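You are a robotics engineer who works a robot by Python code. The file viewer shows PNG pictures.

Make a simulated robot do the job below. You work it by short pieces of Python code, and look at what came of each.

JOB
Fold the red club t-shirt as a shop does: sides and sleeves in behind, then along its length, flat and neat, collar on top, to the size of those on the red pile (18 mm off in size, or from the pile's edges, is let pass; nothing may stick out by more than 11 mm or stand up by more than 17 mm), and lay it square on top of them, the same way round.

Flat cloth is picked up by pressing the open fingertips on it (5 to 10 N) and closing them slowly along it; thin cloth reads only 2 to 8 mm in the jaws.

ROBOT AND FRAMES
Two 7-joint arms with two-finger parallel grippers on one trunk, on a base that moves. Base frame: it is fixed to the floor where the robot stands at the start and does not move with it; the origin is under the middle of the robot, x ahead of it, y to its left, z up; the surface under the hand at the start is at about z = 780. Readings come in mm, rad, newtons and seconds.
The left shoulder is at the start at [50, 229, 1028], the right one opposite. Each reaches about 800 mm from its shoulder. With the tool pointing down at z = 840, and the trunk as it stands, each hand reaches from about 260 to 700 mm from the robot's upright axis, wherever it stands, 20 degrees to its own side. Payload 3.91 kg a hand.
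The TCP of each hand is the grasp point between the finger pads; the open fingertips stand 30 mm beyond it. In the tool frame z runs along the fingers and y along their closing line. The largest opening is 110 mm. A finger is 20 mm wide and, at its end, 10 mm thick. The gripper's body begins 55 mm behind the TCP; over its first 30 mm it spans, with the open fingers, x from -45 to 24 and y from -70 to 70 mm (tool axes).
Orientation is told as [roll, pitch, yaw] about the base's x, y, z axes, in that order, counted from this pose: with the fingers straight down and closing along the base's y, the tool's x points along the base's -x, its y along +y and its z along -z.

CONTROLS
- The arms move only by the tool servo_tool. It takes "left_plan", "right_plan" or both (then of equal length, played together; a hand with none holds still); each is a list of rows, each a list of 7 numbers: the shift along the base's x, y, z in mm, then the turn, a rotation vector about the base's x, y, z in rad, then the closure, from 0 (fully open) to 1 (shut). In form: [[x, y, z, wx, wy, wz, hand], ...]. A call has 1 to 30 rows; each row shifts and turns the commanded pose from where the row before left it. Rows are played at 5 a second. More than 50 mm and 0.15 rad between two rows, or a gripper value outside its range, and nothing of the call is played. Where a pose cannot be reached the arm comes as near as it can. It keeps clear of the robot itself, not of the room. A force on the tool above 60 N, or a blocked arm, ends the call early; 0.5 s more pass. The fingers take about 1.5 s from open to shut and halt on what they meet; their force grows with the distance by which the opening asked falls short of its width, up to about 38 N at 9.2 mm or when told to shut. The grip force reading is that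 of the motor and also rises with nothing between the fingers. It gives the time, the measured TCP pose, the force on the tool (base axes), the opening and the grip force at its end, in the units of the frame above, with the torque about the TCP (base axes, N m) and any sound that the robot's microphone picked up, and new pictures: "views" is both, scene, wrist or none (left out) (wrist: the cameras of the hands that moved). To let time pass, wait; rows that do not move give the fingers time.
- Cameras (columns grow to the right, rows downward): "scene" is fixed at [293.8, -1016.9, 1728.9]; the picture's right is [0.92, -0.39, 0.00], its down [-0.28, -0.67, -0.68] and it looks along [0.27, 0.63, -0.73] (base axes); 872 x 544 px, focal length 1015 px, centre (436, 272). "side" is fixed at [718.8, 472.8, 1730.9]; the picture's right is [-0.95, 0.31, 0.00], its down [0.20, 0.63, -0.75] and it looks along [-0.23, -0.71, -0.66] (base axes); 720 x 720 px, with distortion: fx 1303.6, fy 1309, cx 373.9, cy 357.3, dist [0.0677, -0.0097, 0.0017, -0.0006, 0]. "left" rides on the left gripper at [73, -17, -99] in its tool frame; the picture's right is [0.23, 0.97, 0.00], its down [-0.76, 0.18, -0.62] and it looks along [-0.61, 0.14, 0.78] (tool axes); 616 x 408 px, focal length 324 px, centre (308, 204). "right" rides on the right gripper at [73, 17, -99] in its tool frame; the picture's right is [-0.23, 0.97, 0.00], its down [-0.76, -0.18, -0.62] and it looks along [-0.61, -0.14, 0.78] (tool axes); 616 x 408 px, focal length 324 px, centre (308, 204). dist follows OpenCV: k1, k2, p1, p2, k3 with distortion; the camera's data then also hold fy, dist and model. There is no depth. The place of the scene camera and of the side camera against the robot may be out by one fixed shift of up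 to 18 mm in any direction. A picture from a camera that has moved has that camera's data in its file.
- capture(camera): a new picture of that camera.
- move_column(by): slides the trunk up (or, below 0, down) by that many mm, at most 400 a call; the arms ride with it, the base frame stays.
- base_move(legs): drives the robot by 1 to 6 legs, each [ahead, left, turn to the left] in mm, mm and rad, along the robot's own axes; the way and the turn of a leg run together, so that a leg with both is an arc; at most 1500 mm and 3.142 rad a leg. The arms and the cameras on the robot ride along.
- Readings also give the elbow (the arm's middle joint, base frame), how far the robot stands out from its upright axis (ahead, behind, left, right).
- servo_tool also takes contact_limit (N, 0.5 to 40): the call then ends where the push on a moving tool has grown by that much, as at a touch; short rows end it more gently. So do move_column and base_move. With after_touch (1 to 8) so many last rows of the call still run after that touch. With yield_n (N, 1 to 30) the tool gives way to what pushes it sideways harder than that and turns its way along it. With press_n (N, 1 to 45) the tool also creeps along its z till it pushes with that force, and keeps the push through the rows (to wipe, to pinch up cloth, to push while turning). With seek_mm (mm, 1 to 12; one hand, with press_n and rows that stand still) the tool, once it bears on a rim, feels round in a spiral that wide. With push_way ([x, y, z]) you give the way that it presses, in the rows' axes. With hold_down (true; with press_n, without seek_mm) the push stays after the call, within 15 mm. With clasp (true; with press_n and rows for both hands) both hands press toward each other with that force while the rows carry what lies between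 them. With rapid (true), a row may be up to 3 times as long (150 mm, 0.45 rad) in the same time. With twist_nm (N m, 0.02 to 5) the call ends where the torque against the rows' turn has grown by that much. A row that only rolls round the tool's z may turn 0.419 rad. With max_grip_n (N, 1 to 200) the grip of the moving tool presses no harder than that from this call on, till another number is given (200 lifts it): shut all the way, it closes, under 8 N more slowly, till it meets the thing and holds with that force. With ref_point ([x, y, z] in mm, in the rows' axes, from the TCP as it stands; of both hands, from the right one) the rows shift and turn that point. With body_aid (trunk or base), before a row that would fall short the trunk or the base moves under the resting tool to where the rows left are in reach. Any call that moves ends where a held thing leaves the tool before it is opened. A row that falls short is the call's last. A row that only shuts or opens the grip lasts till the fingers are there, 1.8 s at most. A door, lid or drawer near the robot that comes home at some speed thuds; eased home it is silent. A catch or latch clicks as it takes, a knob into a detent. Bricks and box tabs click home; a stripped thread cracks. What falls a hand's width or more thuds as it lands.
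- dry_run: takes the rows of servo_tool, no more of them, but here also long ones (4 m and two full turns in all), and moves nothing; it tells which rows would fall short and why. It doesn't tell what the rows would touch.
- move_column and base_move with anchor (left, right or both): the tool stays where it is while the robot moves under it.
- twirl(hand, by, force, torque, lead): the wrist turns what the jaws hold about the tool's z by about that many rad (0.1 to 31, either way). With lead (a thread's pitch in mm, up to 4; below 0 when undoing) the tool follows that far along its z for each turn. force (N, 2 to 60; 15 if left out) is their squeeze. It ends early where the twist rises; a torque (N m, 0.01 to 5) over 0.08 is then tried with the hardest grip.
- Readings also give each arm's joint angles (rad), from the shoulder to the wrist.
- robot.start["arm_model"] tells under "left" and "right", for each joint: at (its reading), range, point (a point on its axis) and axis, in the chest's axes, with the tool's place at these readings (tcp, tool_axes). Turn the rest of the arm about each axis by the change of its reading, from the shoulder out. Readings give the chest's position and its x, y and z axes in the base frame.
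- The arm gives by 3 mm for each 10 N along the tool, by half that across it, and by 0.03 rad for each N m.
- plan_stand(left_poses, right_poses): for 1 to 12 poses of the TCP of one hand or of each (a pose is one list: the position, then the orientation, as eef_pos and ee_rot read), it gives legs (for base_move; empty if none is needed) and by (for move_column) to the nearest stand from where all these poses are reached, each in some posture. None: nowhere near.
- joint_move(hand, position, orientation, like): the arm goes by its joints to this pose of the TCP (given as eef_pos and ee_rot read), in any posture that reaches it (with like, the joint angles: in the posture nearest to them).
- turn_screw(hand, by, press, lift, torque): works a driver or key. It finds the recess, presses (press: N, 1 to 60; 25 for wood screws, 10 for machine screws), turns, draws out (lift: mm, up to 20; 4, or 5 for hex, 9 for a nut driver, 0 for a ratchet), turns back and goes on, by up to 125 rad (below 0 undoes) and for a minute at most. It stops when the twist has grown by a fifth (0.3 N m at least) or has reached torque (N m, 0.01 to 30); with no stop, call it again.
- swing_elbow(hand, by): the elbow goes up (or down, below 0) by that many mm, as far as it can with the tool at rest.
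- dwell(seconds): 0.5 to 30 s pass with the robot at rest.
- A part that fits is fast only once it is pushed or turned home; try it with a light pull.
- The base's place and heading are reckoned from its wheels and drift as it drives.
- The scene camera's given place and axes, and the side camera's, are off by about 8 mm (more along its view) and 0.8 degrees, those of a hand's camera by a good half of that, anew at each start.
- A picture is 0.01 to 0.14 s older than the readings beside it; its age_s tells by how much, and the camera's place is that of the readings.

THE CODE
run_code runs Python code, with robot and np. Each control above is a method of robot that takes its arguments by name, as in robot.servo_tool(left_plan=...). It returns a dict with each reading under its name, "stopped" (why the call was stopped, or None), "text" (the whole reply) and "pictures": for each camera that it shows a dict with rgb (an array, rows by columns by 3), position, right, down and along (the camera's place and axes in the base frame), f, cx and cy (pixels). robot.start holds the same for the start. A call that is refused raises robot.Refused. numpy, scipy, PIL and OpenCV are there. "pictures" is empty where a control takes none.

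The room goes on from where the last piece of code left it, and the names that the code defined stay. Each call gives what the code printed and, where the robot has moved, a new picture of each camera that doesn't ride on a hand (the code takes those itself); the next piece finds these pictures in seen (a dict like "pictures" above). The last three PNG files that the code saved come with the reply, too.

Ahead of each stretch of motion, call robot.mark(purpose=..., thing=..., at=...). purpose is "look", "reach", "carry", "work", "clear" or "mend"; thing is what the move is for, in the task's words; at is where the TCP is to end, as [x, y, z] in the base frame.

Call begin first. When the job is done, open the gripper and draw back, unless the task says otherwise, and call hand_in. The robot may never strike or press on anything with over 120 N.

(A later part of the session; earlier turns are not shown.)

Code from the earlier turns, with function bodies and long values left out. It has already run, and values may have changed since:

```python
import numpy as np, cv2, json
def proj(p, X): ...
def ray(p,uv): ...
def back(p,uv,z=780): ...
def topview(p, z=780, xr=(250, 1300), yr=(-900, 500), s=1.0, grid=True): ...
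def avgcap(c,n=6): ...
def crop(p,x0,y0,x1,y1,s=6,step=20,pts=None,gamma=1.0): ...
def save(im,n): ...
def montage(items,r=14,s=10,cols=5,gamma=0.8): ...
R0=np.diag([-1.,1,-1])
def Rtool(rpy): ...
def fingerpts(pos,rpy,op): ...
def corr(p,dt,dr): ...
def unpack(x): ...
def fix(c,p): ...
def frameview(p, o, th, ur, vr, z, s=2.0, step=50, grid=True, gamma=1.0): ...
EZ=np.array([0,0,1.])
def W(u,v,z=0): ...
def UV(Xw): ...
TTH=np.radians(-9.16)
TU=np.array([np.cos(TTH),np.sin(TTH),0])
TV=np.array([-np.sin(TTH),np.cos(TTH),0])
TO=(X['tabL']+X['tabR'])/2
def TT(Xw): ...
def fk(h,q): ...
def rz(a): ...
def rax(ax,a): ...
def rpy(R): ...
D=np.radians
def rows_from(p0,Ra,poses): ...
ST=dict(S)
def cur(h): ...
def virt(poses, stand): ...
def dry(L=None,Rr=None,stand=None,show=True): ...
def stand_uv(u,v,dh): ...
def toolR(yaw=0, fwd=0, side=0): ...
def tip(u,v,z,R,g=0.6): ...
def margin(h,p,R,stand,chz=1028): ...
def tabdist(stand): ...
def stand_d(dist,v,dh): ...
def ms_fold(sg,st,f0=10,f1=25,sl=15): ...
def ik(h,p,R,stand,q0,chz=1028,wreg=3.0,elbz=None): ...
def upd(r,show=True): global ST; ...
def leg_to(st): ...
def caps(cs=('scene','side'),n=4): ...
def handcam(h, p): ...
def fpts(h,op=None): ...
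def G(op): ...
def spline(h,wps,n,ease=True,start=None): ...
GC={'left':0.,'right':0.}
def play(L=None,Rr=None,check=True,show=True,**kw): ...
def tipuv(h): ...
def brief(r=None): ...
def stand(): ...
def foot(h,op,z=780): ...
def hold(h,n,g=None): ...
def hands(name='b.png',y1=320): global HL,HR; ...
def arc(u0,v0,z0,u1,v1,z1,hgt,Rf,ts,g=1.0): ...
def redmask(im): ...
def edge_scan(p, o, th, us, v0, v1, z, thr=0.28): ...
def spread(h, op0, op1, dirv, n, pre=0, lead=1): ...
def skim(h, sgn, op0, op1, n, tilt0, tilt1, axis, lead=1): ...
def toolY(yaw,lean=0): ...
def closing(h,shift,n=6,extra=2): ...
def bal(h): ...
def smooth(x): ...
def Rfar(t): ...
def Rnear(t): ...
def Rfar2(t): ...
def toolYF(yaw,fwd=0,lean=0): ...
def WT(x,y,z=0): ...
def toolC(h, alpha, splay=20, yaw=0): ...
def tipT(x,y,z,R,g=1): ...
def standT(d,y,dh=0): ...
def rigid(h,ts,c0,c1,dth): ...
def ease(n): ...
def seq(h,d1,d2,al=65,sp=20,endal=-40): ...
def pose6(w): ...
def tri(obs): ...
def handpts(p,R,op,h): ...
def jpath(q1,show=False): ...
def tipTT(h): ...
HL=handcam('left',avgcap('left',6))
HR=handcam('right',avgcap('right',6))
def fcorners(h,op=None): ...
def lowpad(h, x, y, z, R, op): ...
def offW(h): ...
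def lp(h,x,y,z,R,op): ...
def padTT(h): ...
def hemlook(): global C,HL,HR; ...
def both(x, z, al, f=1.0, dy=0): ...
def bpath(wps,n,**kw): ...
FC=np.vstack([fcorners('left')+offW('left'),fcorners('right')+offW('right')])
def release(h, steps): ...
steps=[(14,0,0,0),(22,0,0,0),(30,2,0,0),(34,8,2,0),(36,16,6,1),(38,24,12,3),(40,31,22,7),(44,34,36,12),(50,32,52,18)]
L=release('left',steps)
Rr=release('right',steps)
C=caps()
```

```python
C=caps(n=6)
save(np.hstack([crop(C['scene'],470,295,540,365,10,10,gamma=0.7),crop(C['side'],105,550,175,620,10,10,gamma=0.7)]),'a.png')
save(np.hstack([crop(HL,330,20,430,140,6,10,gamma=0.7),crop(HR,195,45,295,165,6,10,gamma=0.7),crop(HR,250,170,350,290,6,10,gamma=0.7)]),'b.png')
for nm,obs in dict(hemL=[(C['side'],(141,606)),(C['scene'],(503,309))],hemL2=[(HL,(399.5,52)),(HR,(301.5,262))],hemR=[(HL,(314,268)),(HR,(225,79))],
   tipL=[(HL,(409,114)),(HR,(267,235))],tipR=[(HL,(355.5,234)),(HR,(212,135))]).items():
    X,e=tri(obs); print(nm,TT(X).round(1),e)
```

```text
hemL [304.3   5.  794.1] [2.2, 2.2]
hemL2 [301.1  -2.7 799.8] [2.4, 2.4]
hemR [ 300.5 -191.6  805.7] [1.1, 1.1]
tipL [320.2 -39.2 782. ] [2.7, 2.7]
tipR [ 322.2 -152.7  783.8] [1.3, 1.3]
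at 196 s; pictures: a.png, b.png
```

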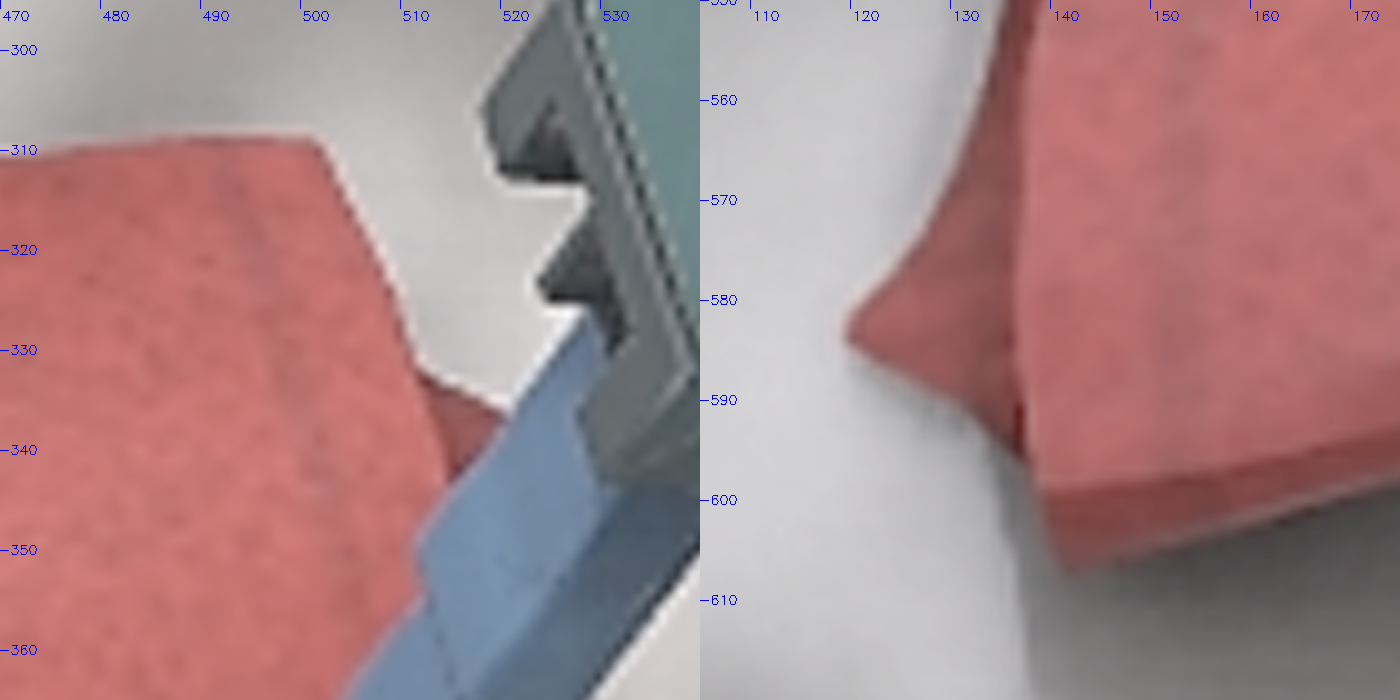

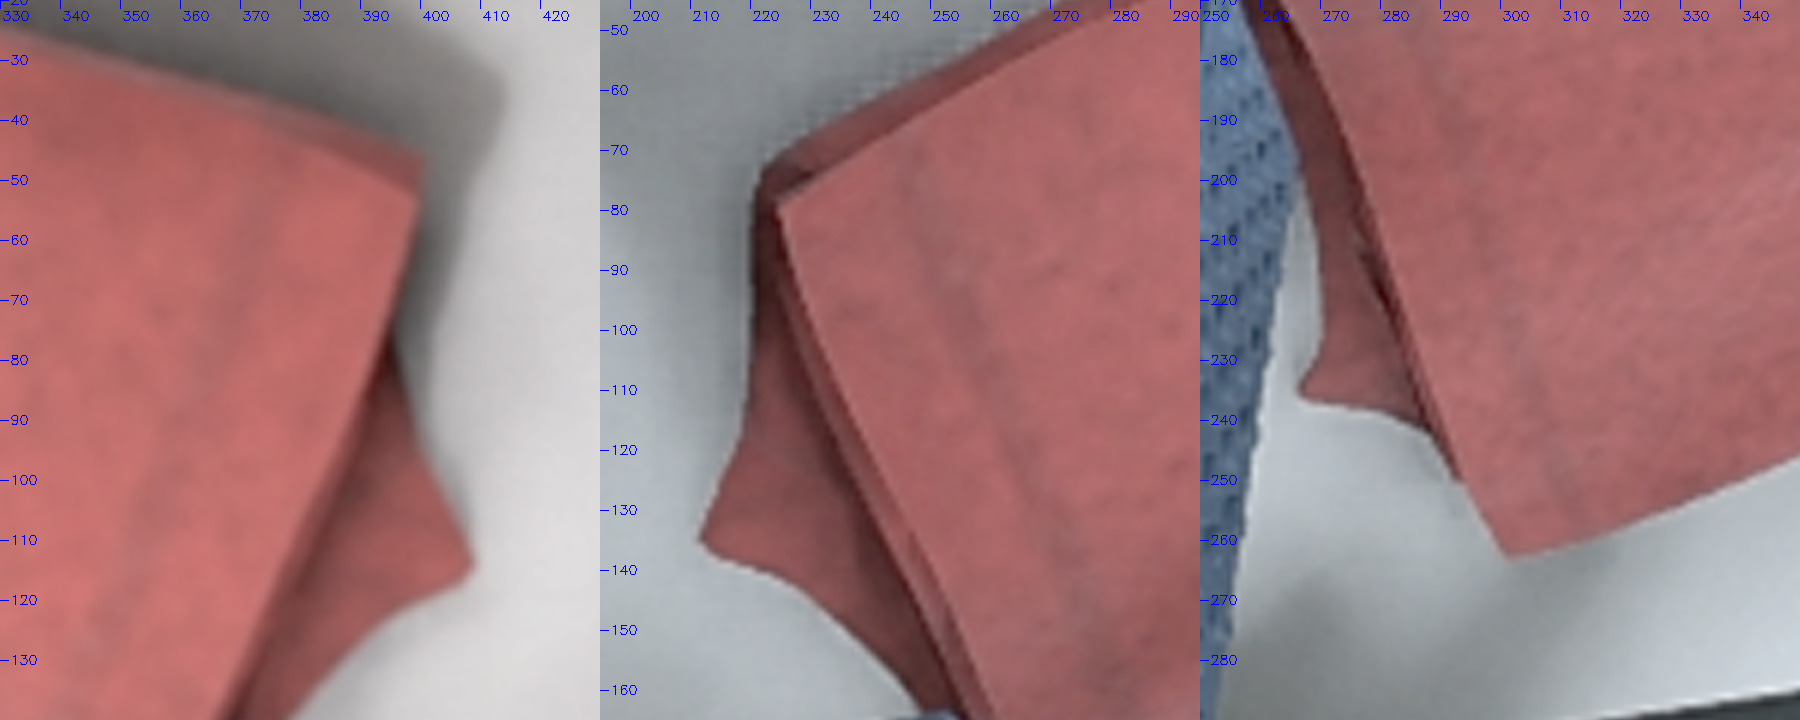

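```python
def toolT(yaw): return rz(TTH+D(yaw))@R0
cx,cy=193,-96
Rr=spline('right',[tipT(235,-125,880,toolT(48),G(80)),tipT(197,-98,850,toolT(6),G(106)),tipT(cx-2,cy,822,toolT(0),G(106))],15)
L=spline('left',[tipT(270,40,915,toolC('left',10,12),G(60)),tipT(250,95,925,toolC('left',42,24),G(70))],15)
for h,ps in(('left',L),('right',Rr)):
    a=np.array(rows_from(*cur(h),ps)); print(np.linalg.norm(a[:,:3],axis=1).max(),np.linalg.norm(a[:,3:6],axis=1).max())
dry(L,Rr)
tw=[tipT(cx-2,cy,790,toolT(y),G(106)) for y in(0,45,90,135,180)]+[tipT(100,cy,790,toolT(180),G(106))]
dry(L+[L[-1]]*len(tw),Rr+tw)
q=np.array(ST['right_joint angles'])
for p,R,g in Rr[::4]+tw:
    q,e,elb=ik('right',p,R,stand(),q,wreg=1.0); print(q.round(2),round(e))
```

```text
14.559828420262619 0.09663348669483661
20.876543237895604 0.13554858197439218
every row is in reach
every row is in reach
[ 1.69  0.38 -1.58  1.31  2.01 -1.74 -0.51] 0
[ 1.77  0.41 -1.62  1.59  1.91 -1.58  0.07] 0
[ 1.86  0.35 -1.68  1.76  1.84 -1.51  0.77] 0
[ 1.86  0.3  -1.74  1.82  1.82 -1.43  1.33] 0
[ 1.77  0.28 -1.84  1.86  1.7  -1.32  1.54] 0
[ 1.74  0.28 -1.81  1.86  1.68 -1.34  0.76] 0
[ 1.72  0.29 -1.79  1.86  1.67 -1.36 -0.02] 0
[ 1.71  0.29 -1.77  1.86  1.65 -1.38 -0.81] 0
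[ 1.69  0.29 -1.75  1.86  1.64 -1.4  -1.59] 0
[ 1.71  0.27 -1.75  2.14  1.61 -1.38 -1.28] 0
at 196 s; pictures: scene, side
```

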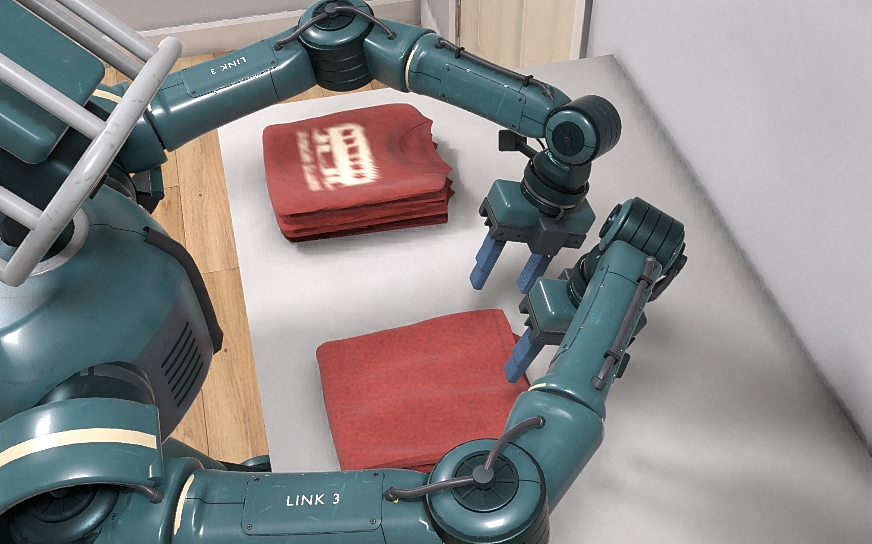

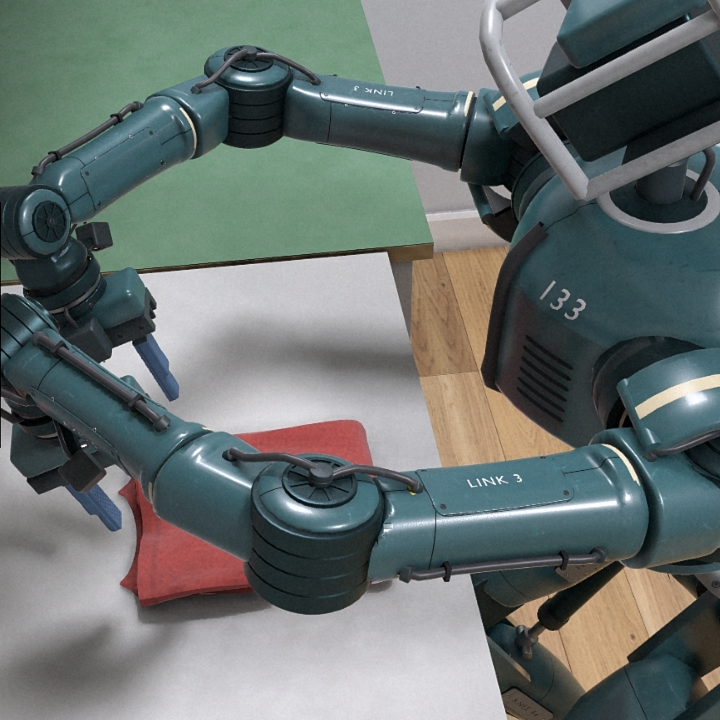

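```python
robot.mark(purpose='reach',thing='folded red club t-shirt (to turn it round)',at=list(map(float,tipT(cx-2,cy,790,toolT(0))[0])))
r=play(L=L,Rr=Rr)
Cpre=caps(n=3)
Rr=[tipT(cx-2,cy,z,toolT(0),G(106)) for z in(817,812,807,802,798,795,792,790,788,786,784,782,780)]
r=play(Rr=Rr,contact_limit=3)
print(tipTT('right')); bal('right')
C=caps(n=3)
save(np.hstack([frameview(Cpre['side'],TO,TTH,(20,380),(-240,60),800,2,20,gamma=0.8),frameview(C['scene'],TO,TTH,(20,380),(-240,60),800,2,20,gamma=0.8),frameview(C['side'],TO,TTH,(20,380),(-240,60),800,2,20,gamma=0.8)]),'a.png')
hands('b.png',300)
```

```text
t 199.5 stopped: None {"left joints allow a turn about the tool's z of": [2.443, -3.491], "right joints allow a turn about the tool's z of": [2.094, -4.538]}
   left tip uvz [168.5 194.1 924.1] rot [  44.   -17.4 -115.6] F [-0.2, 0.1, -0.3] op 70.4 gf 0.0 q [ 1.81  1.33 -1.63  2.37  1.33 -0.93 -0.57]
   right tip uvz [140.1  -3.4 822. ] rot [ 0.1  0.1 -9.2] F [0.1, -0.3, 0.3] op 104.6 gf 0.1 q [ 1.84  0.28 -1.81  1.84  1.79 -1.35  1.51]
t 202.1 stopped: stopped in row 10 (right hand): the force on the tool changed by as much as was asked; the commanded pose now lies on the row's line, as far along as the tool got {"right joints allow a turn about the tool's z of": [2.094, -4.538], 'stopped in row 10 (right hand)': "the force on the tool changed by as much as was asked; the commanded pose now lies on the row's line, as far along as the tool got"}
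   left tip uvz [168.5 194.  924.1] rot [  43.9  -17.4 -115.6] F [-0.8, 0.1, -0.3] op 70.4 gf 0.1 q [ 1.81  1.32 -1.63  2.37  1.33 -0.93 -0.57]
   right tip uvz [140.4  -3.5 790.9] rot [ 0.3  0.1 -9.1] F [-0.1, 0.0, 2.7] op 104.6 gf 0.1 q [ 1.8   0.27 -1.86  1.84  1.73 -1.29  1.52]
[190.92 -96.   790.9 ]
   right F tool [ 0.1 -0.  -2.7] M tip (Nmm) [-77.  19.  10.] load centre y,x (mm) 28.7 7.2
at 203 s; pictures: scene, side, a.png, b.png
```

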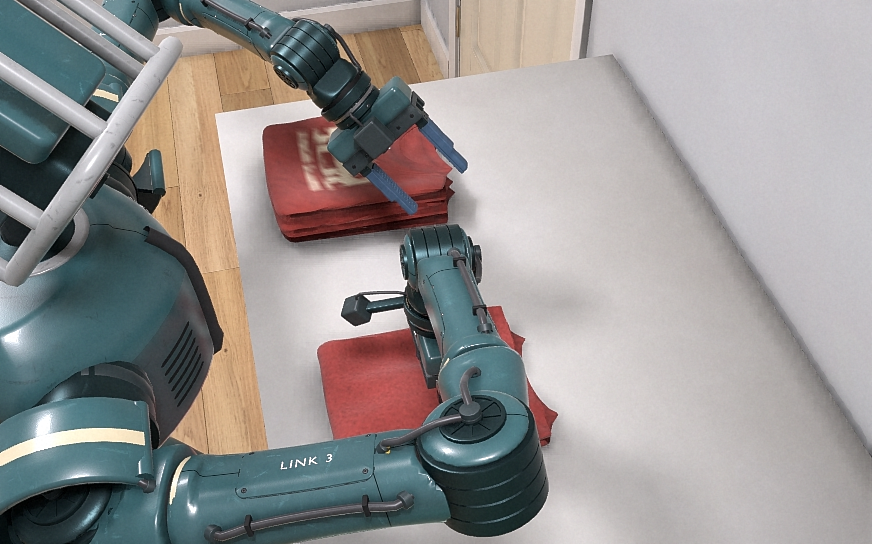

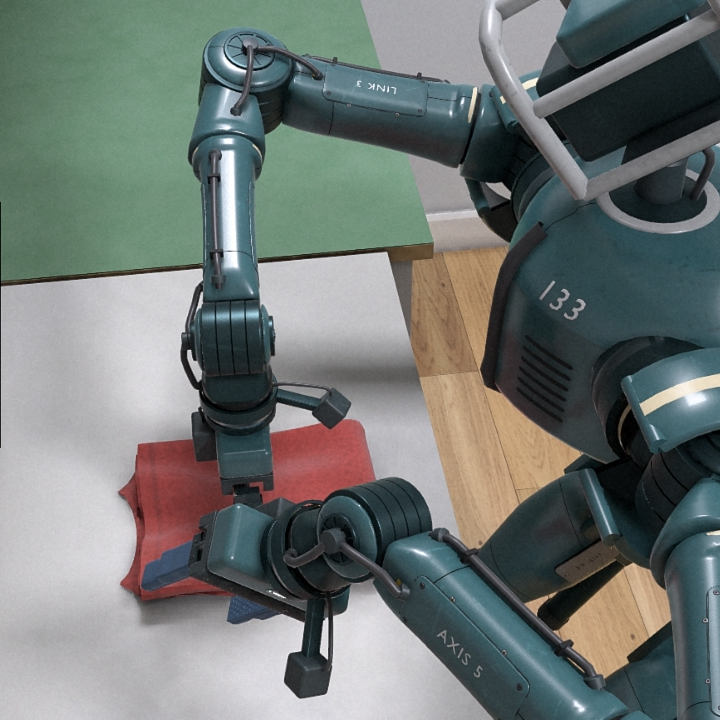

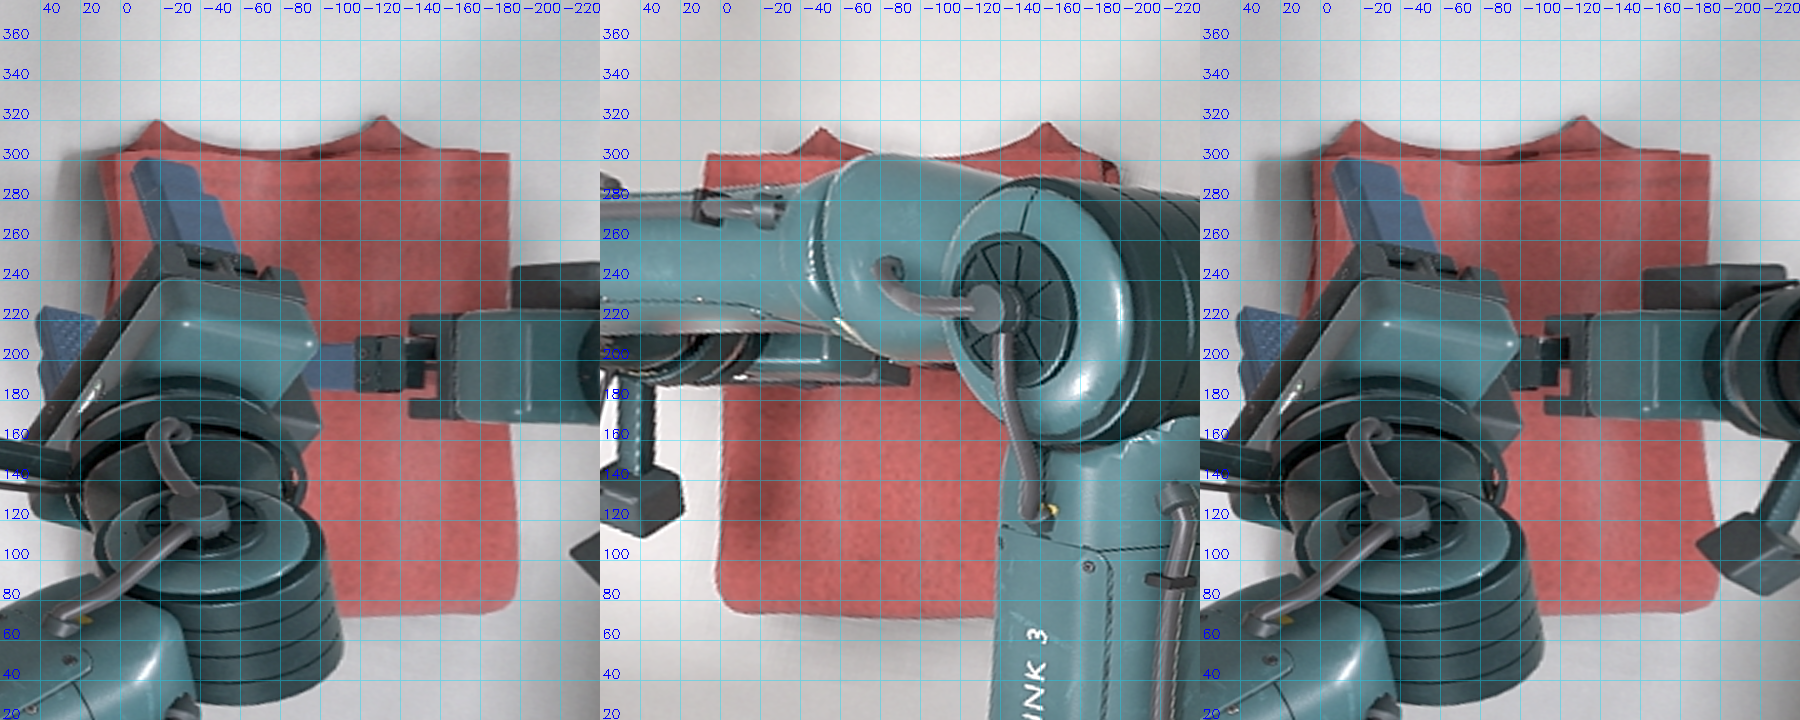

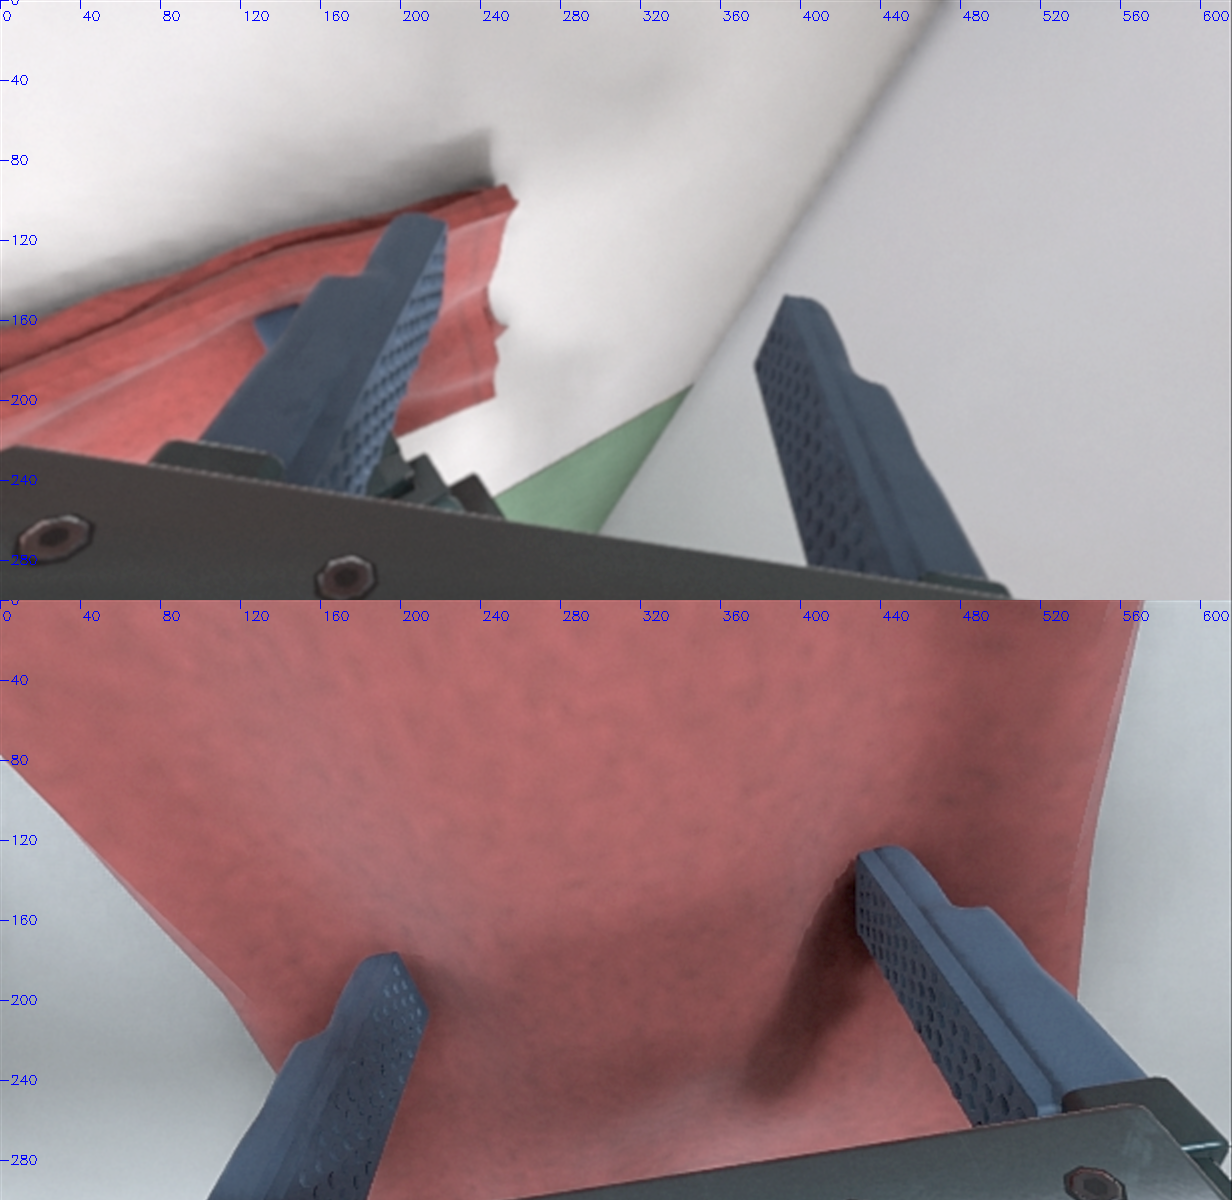

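```python
def twist(y0,y1,n,c0=None,c1=None,tilt=0,pre=0):
    p,R=cur('right'); t0=TT(p+30*R[:,2]); c0=t0[:2] if c0 is None else np.array(c0); c1=c0 if c1 is None else np.array(c1)
    out=[]
    for t in [0]*pre+list(ease(n)):
        c=c0+(c1-c0)*t; Rn=toolT(y0+(y1-y0)*t)@rax([1,0,0],D(tilt))
        out.append(tipT(c[0],c[1],t0[2],Rn,GC['right']))
    return out
robot.mark(purpose='work',thing='folded red club t-shirt (turn it half round)',at=list(map(float,cur('right')[0])))
Rr=twist(0,60,11,tilt=-0.4,pre=2)
r=play(Rr=Rr,press_n=8)
print(tipTT('right')); bal('right')
C=caps(n=3)
def rotview(p,yaw,c,z=800,s=2.2):
    return frameview(p,WT(c[0],c[1])[:2],TTH+D(yaw),(-160,160),(-150,150),z,s,20,gamma=0.8)
save(np.hstack([rotview(C['scene'],60,(191,-96)),rotview(C['side'],60,(191,-96))]),'a.png')
hands('b.png',300)
```

```text
t 206.3 stopped: None {"right joints allow a turn about the tool's z of": [3.142, -3.491]}
   left tip uvz [168.3 194.  924.3] rot [  44.   -17.4 -115.6] F [-0.6, 0.1, -0.5] op 70.4 gf 0.0 q [ 1.81  1.32 -1.63  2.37  1.33 -0.93 -0.57]
   right tip uvz [141.2  -2.5 788.9] rot [ 0.4 -0.4 50.5] F [-0.1, 0.4, 7.0] op 104.6 gf 0.0 q [ 1.72  0.29 -1.79  1.84  1.67 -1.35  0.49]
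[191.81 -95.21 788.9 ]
   right F tool [-0.3  0.4 -7. ] M tip (Nmm) [-103.  -39.  210.] load centre y,x (mm) 14.8 -5.6
at 207 s; pictures: scene, side, a.png, b.png
```

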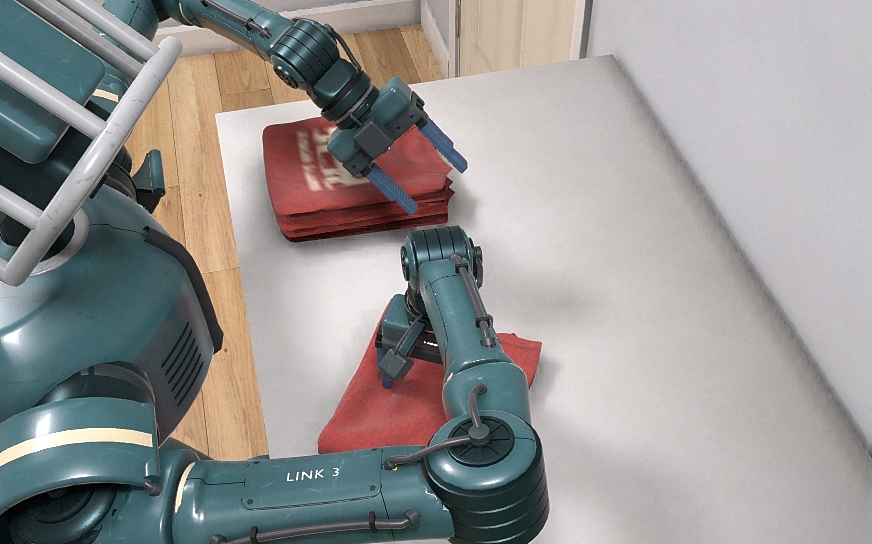

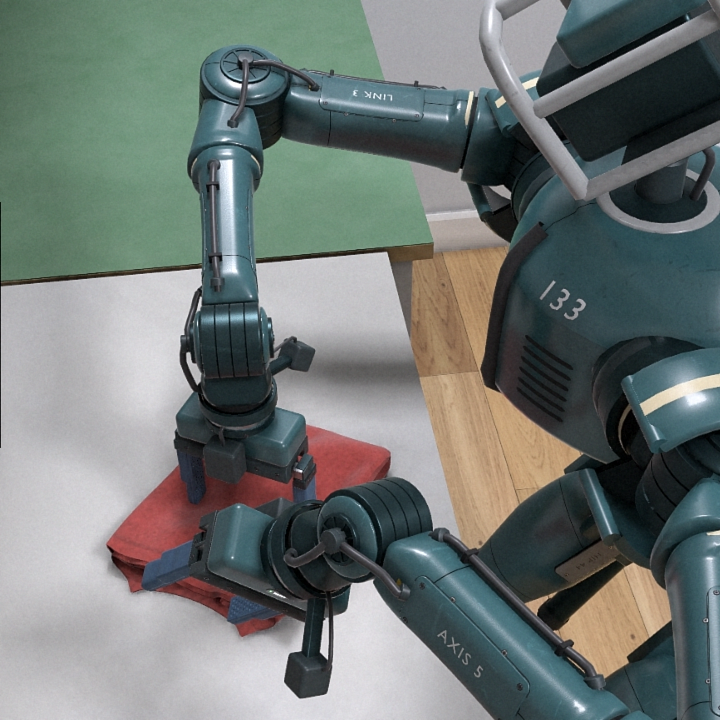

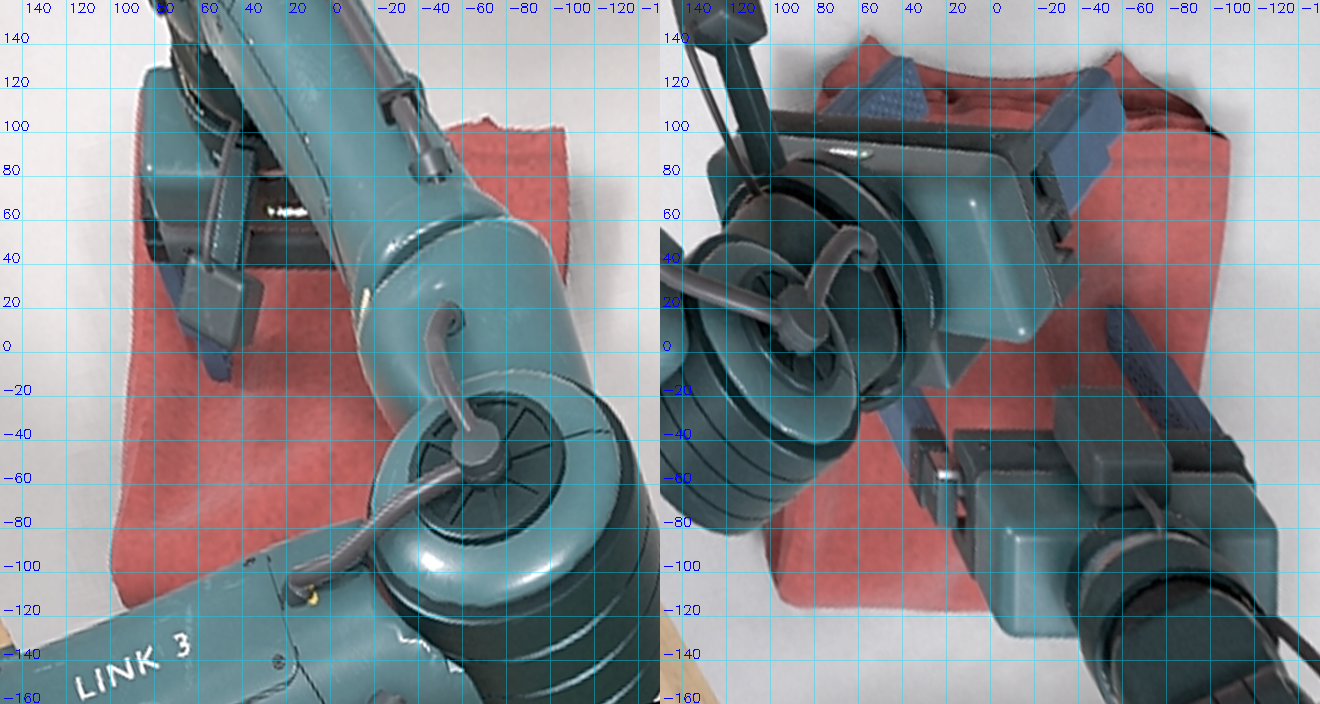

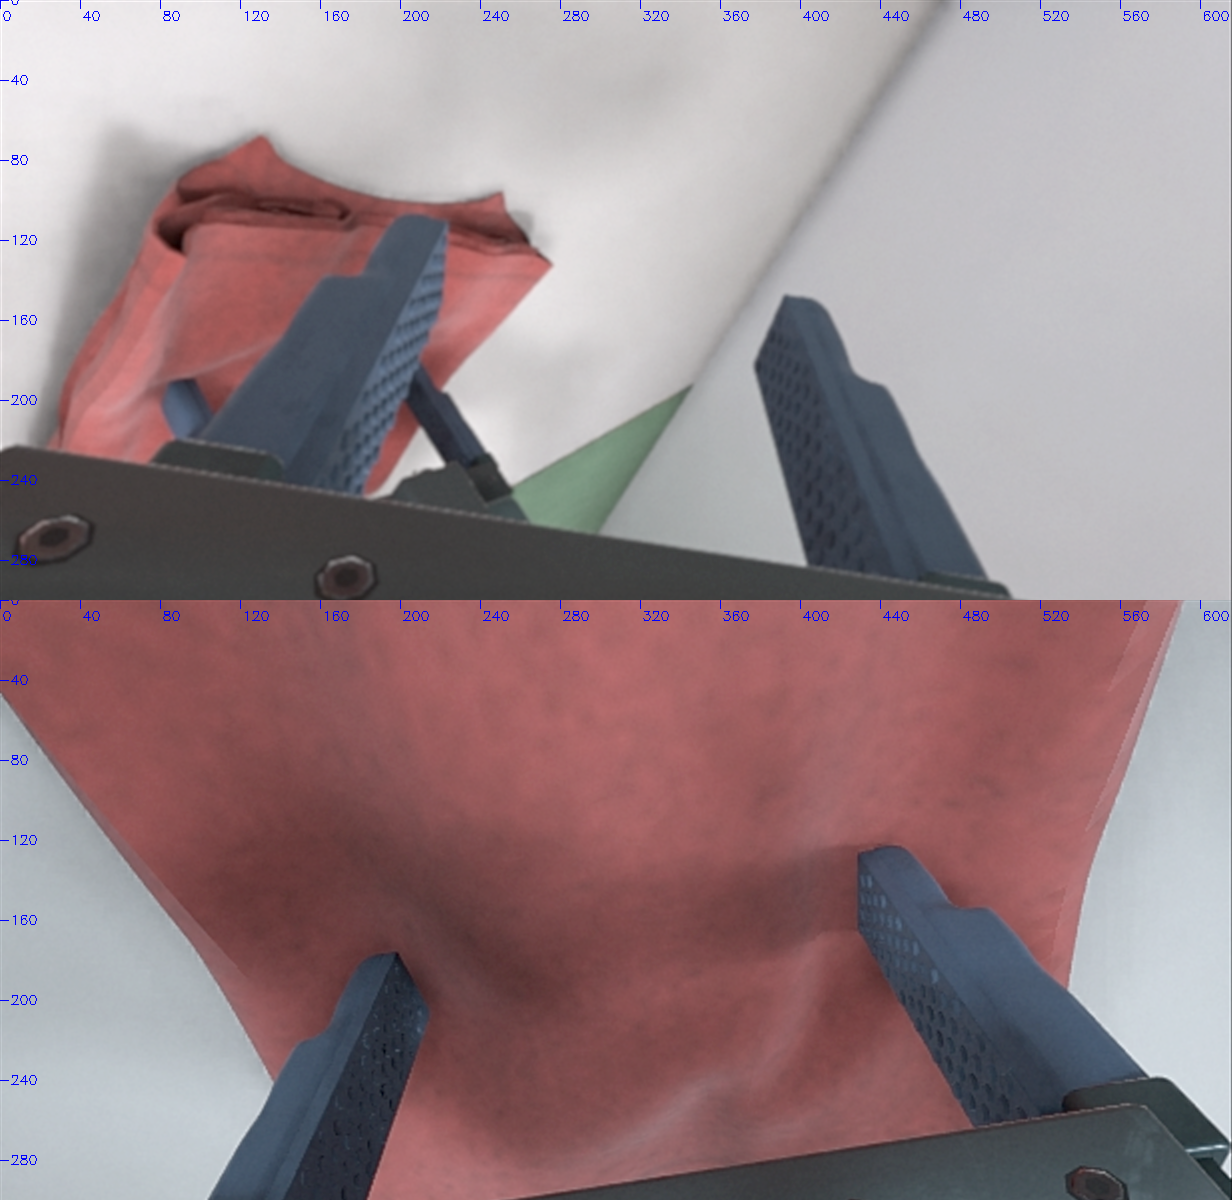

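```python
Rr=twist(60,184,21,tilt=-0.5)
r=play(Rr=Rr,press_n=7.5)
print(tipTT('right')); bal('right')
C=caps(n=3)
save(np.hstack([frameview(C['scene'],TO,TTH,(20,380),(-240,60),795,2.6,20,gamma=0.8),frameview(C['side'],TO,TTH,(20,380),(-240,60),795,2.6,20,gamma=0.8)]),'a.png')
hands('b.png',300)
```

```text
t 215.6 stopped: None {"right joints allow a turn about the tool's z of": [4.712, -1.222]}
   left tip uvz [168.3 194.1 924.4] rot [  44.   -17.4 -115.6] F [-0.7, 0.0, -0.3] op 70.4 gf 0.1 q [ 1.81  1.32 -1.63  2.37  1.33 -0.93 -0.57]
   right tip uvz [141.3  -3.4 789.2] rot [  0.    0.4 174.5] F [-0.5, 0.5, 6.9] op 104.6 gf 0.0 q [ 1.63  0.3  -1.69  1.84  1.59 -1.45 -1.66]
[191.78 -96.04 789.2 ]
   right F tool [-0.5 -0.4 -6.9] M tip (Nmm) [  9.  53. 190.] load centre y,x (mm) -1.3 7.7
at 217 s; pictures: scene, side, a.png, b.png
```

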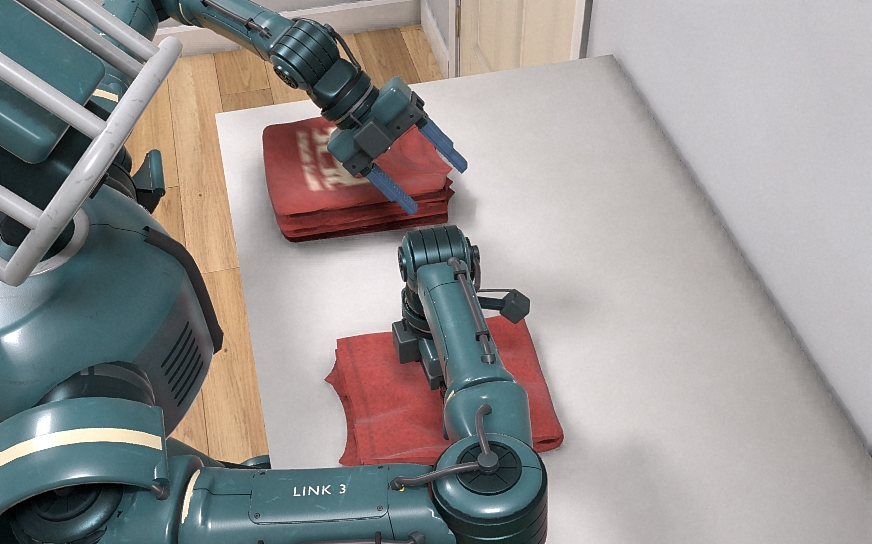

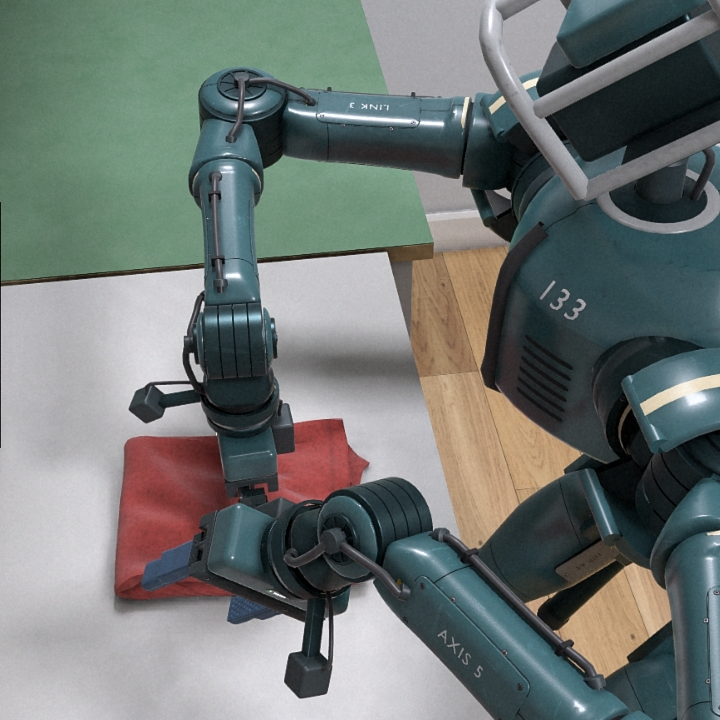

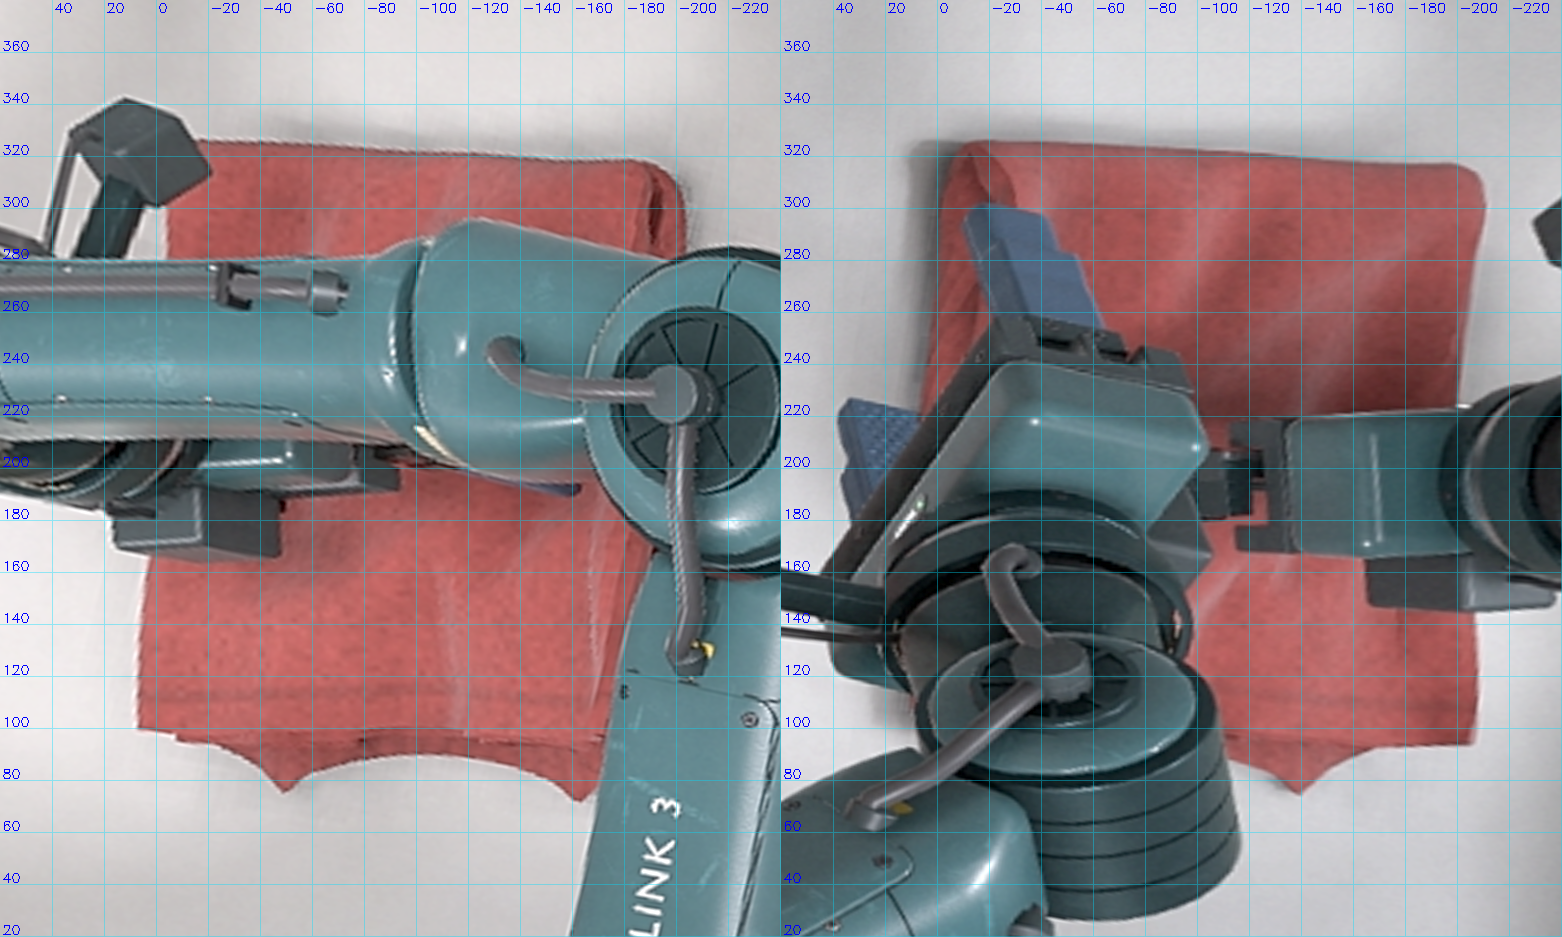

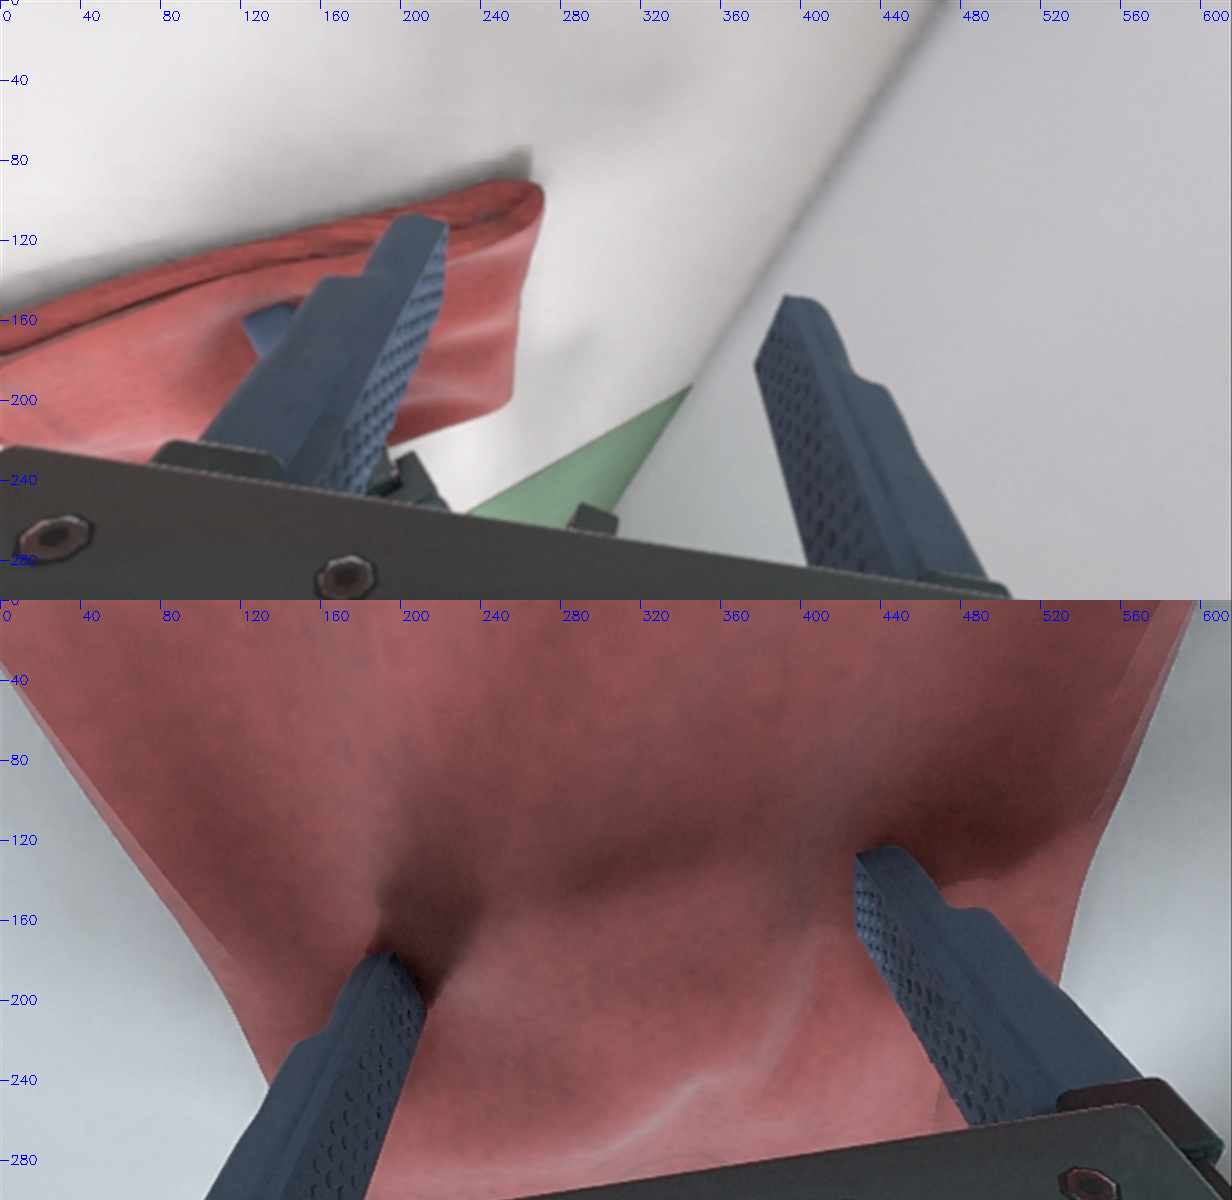

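```python
Rr=twist(184,182,9,c1=(132,-96),tilt=-0.5)
robot.mark(purpose='work',thing='folded red club t-shirt (slide its collar end to the table edge)',at=list(map(float,tipT(80,-96,789,toolT(182))[0])))
r=play(Rr=Rr,press_n=6.5)
print(tipTT('right')); bal('right')
C=caps(n=3)
save(np.hstack([frameview(C['scene'],TO,TTH,(-40,320),(-240,60),795,2.6,20,gamma=0.8),frameview(C['side'],TO,TTH,(-40,320),(-240,60),795,2.6,20,gamma=0.8)]),'a.png')
hands('b.png',300)
```

```text
t 219.3 stopped: None {"right joints allow a turn about the tool's z of": [4.363, -1.396]}
   left tip uvz [168.5 194.  924.3] rot [  44.   -17.4 -115.6] F [-0.8, 0.1, -0.2] op 70.4 gf 0.1 q [ 1.81  1.32 -1.63  2.37  1.33 -0.93 -0.57]
   right tip uvz [ 83.7 -11.9 789.5] rot [  0.6   0.4 173.2] F [2.9, -1.0, 7.6] op 104.6 gf 0.0 q [ 1.63  0.29 -1.69  2.03  1.58 -1.47 -1.44]
[133.6  -95.43 789.5 ]
   right F tool [ 3.1  0.7 -7.6] M tip (Nmm) [250.  52.  63.] load centre y,x (mm) -33.0 6.8
at 221 s; pictures: scene, side, a.png, b.png
```

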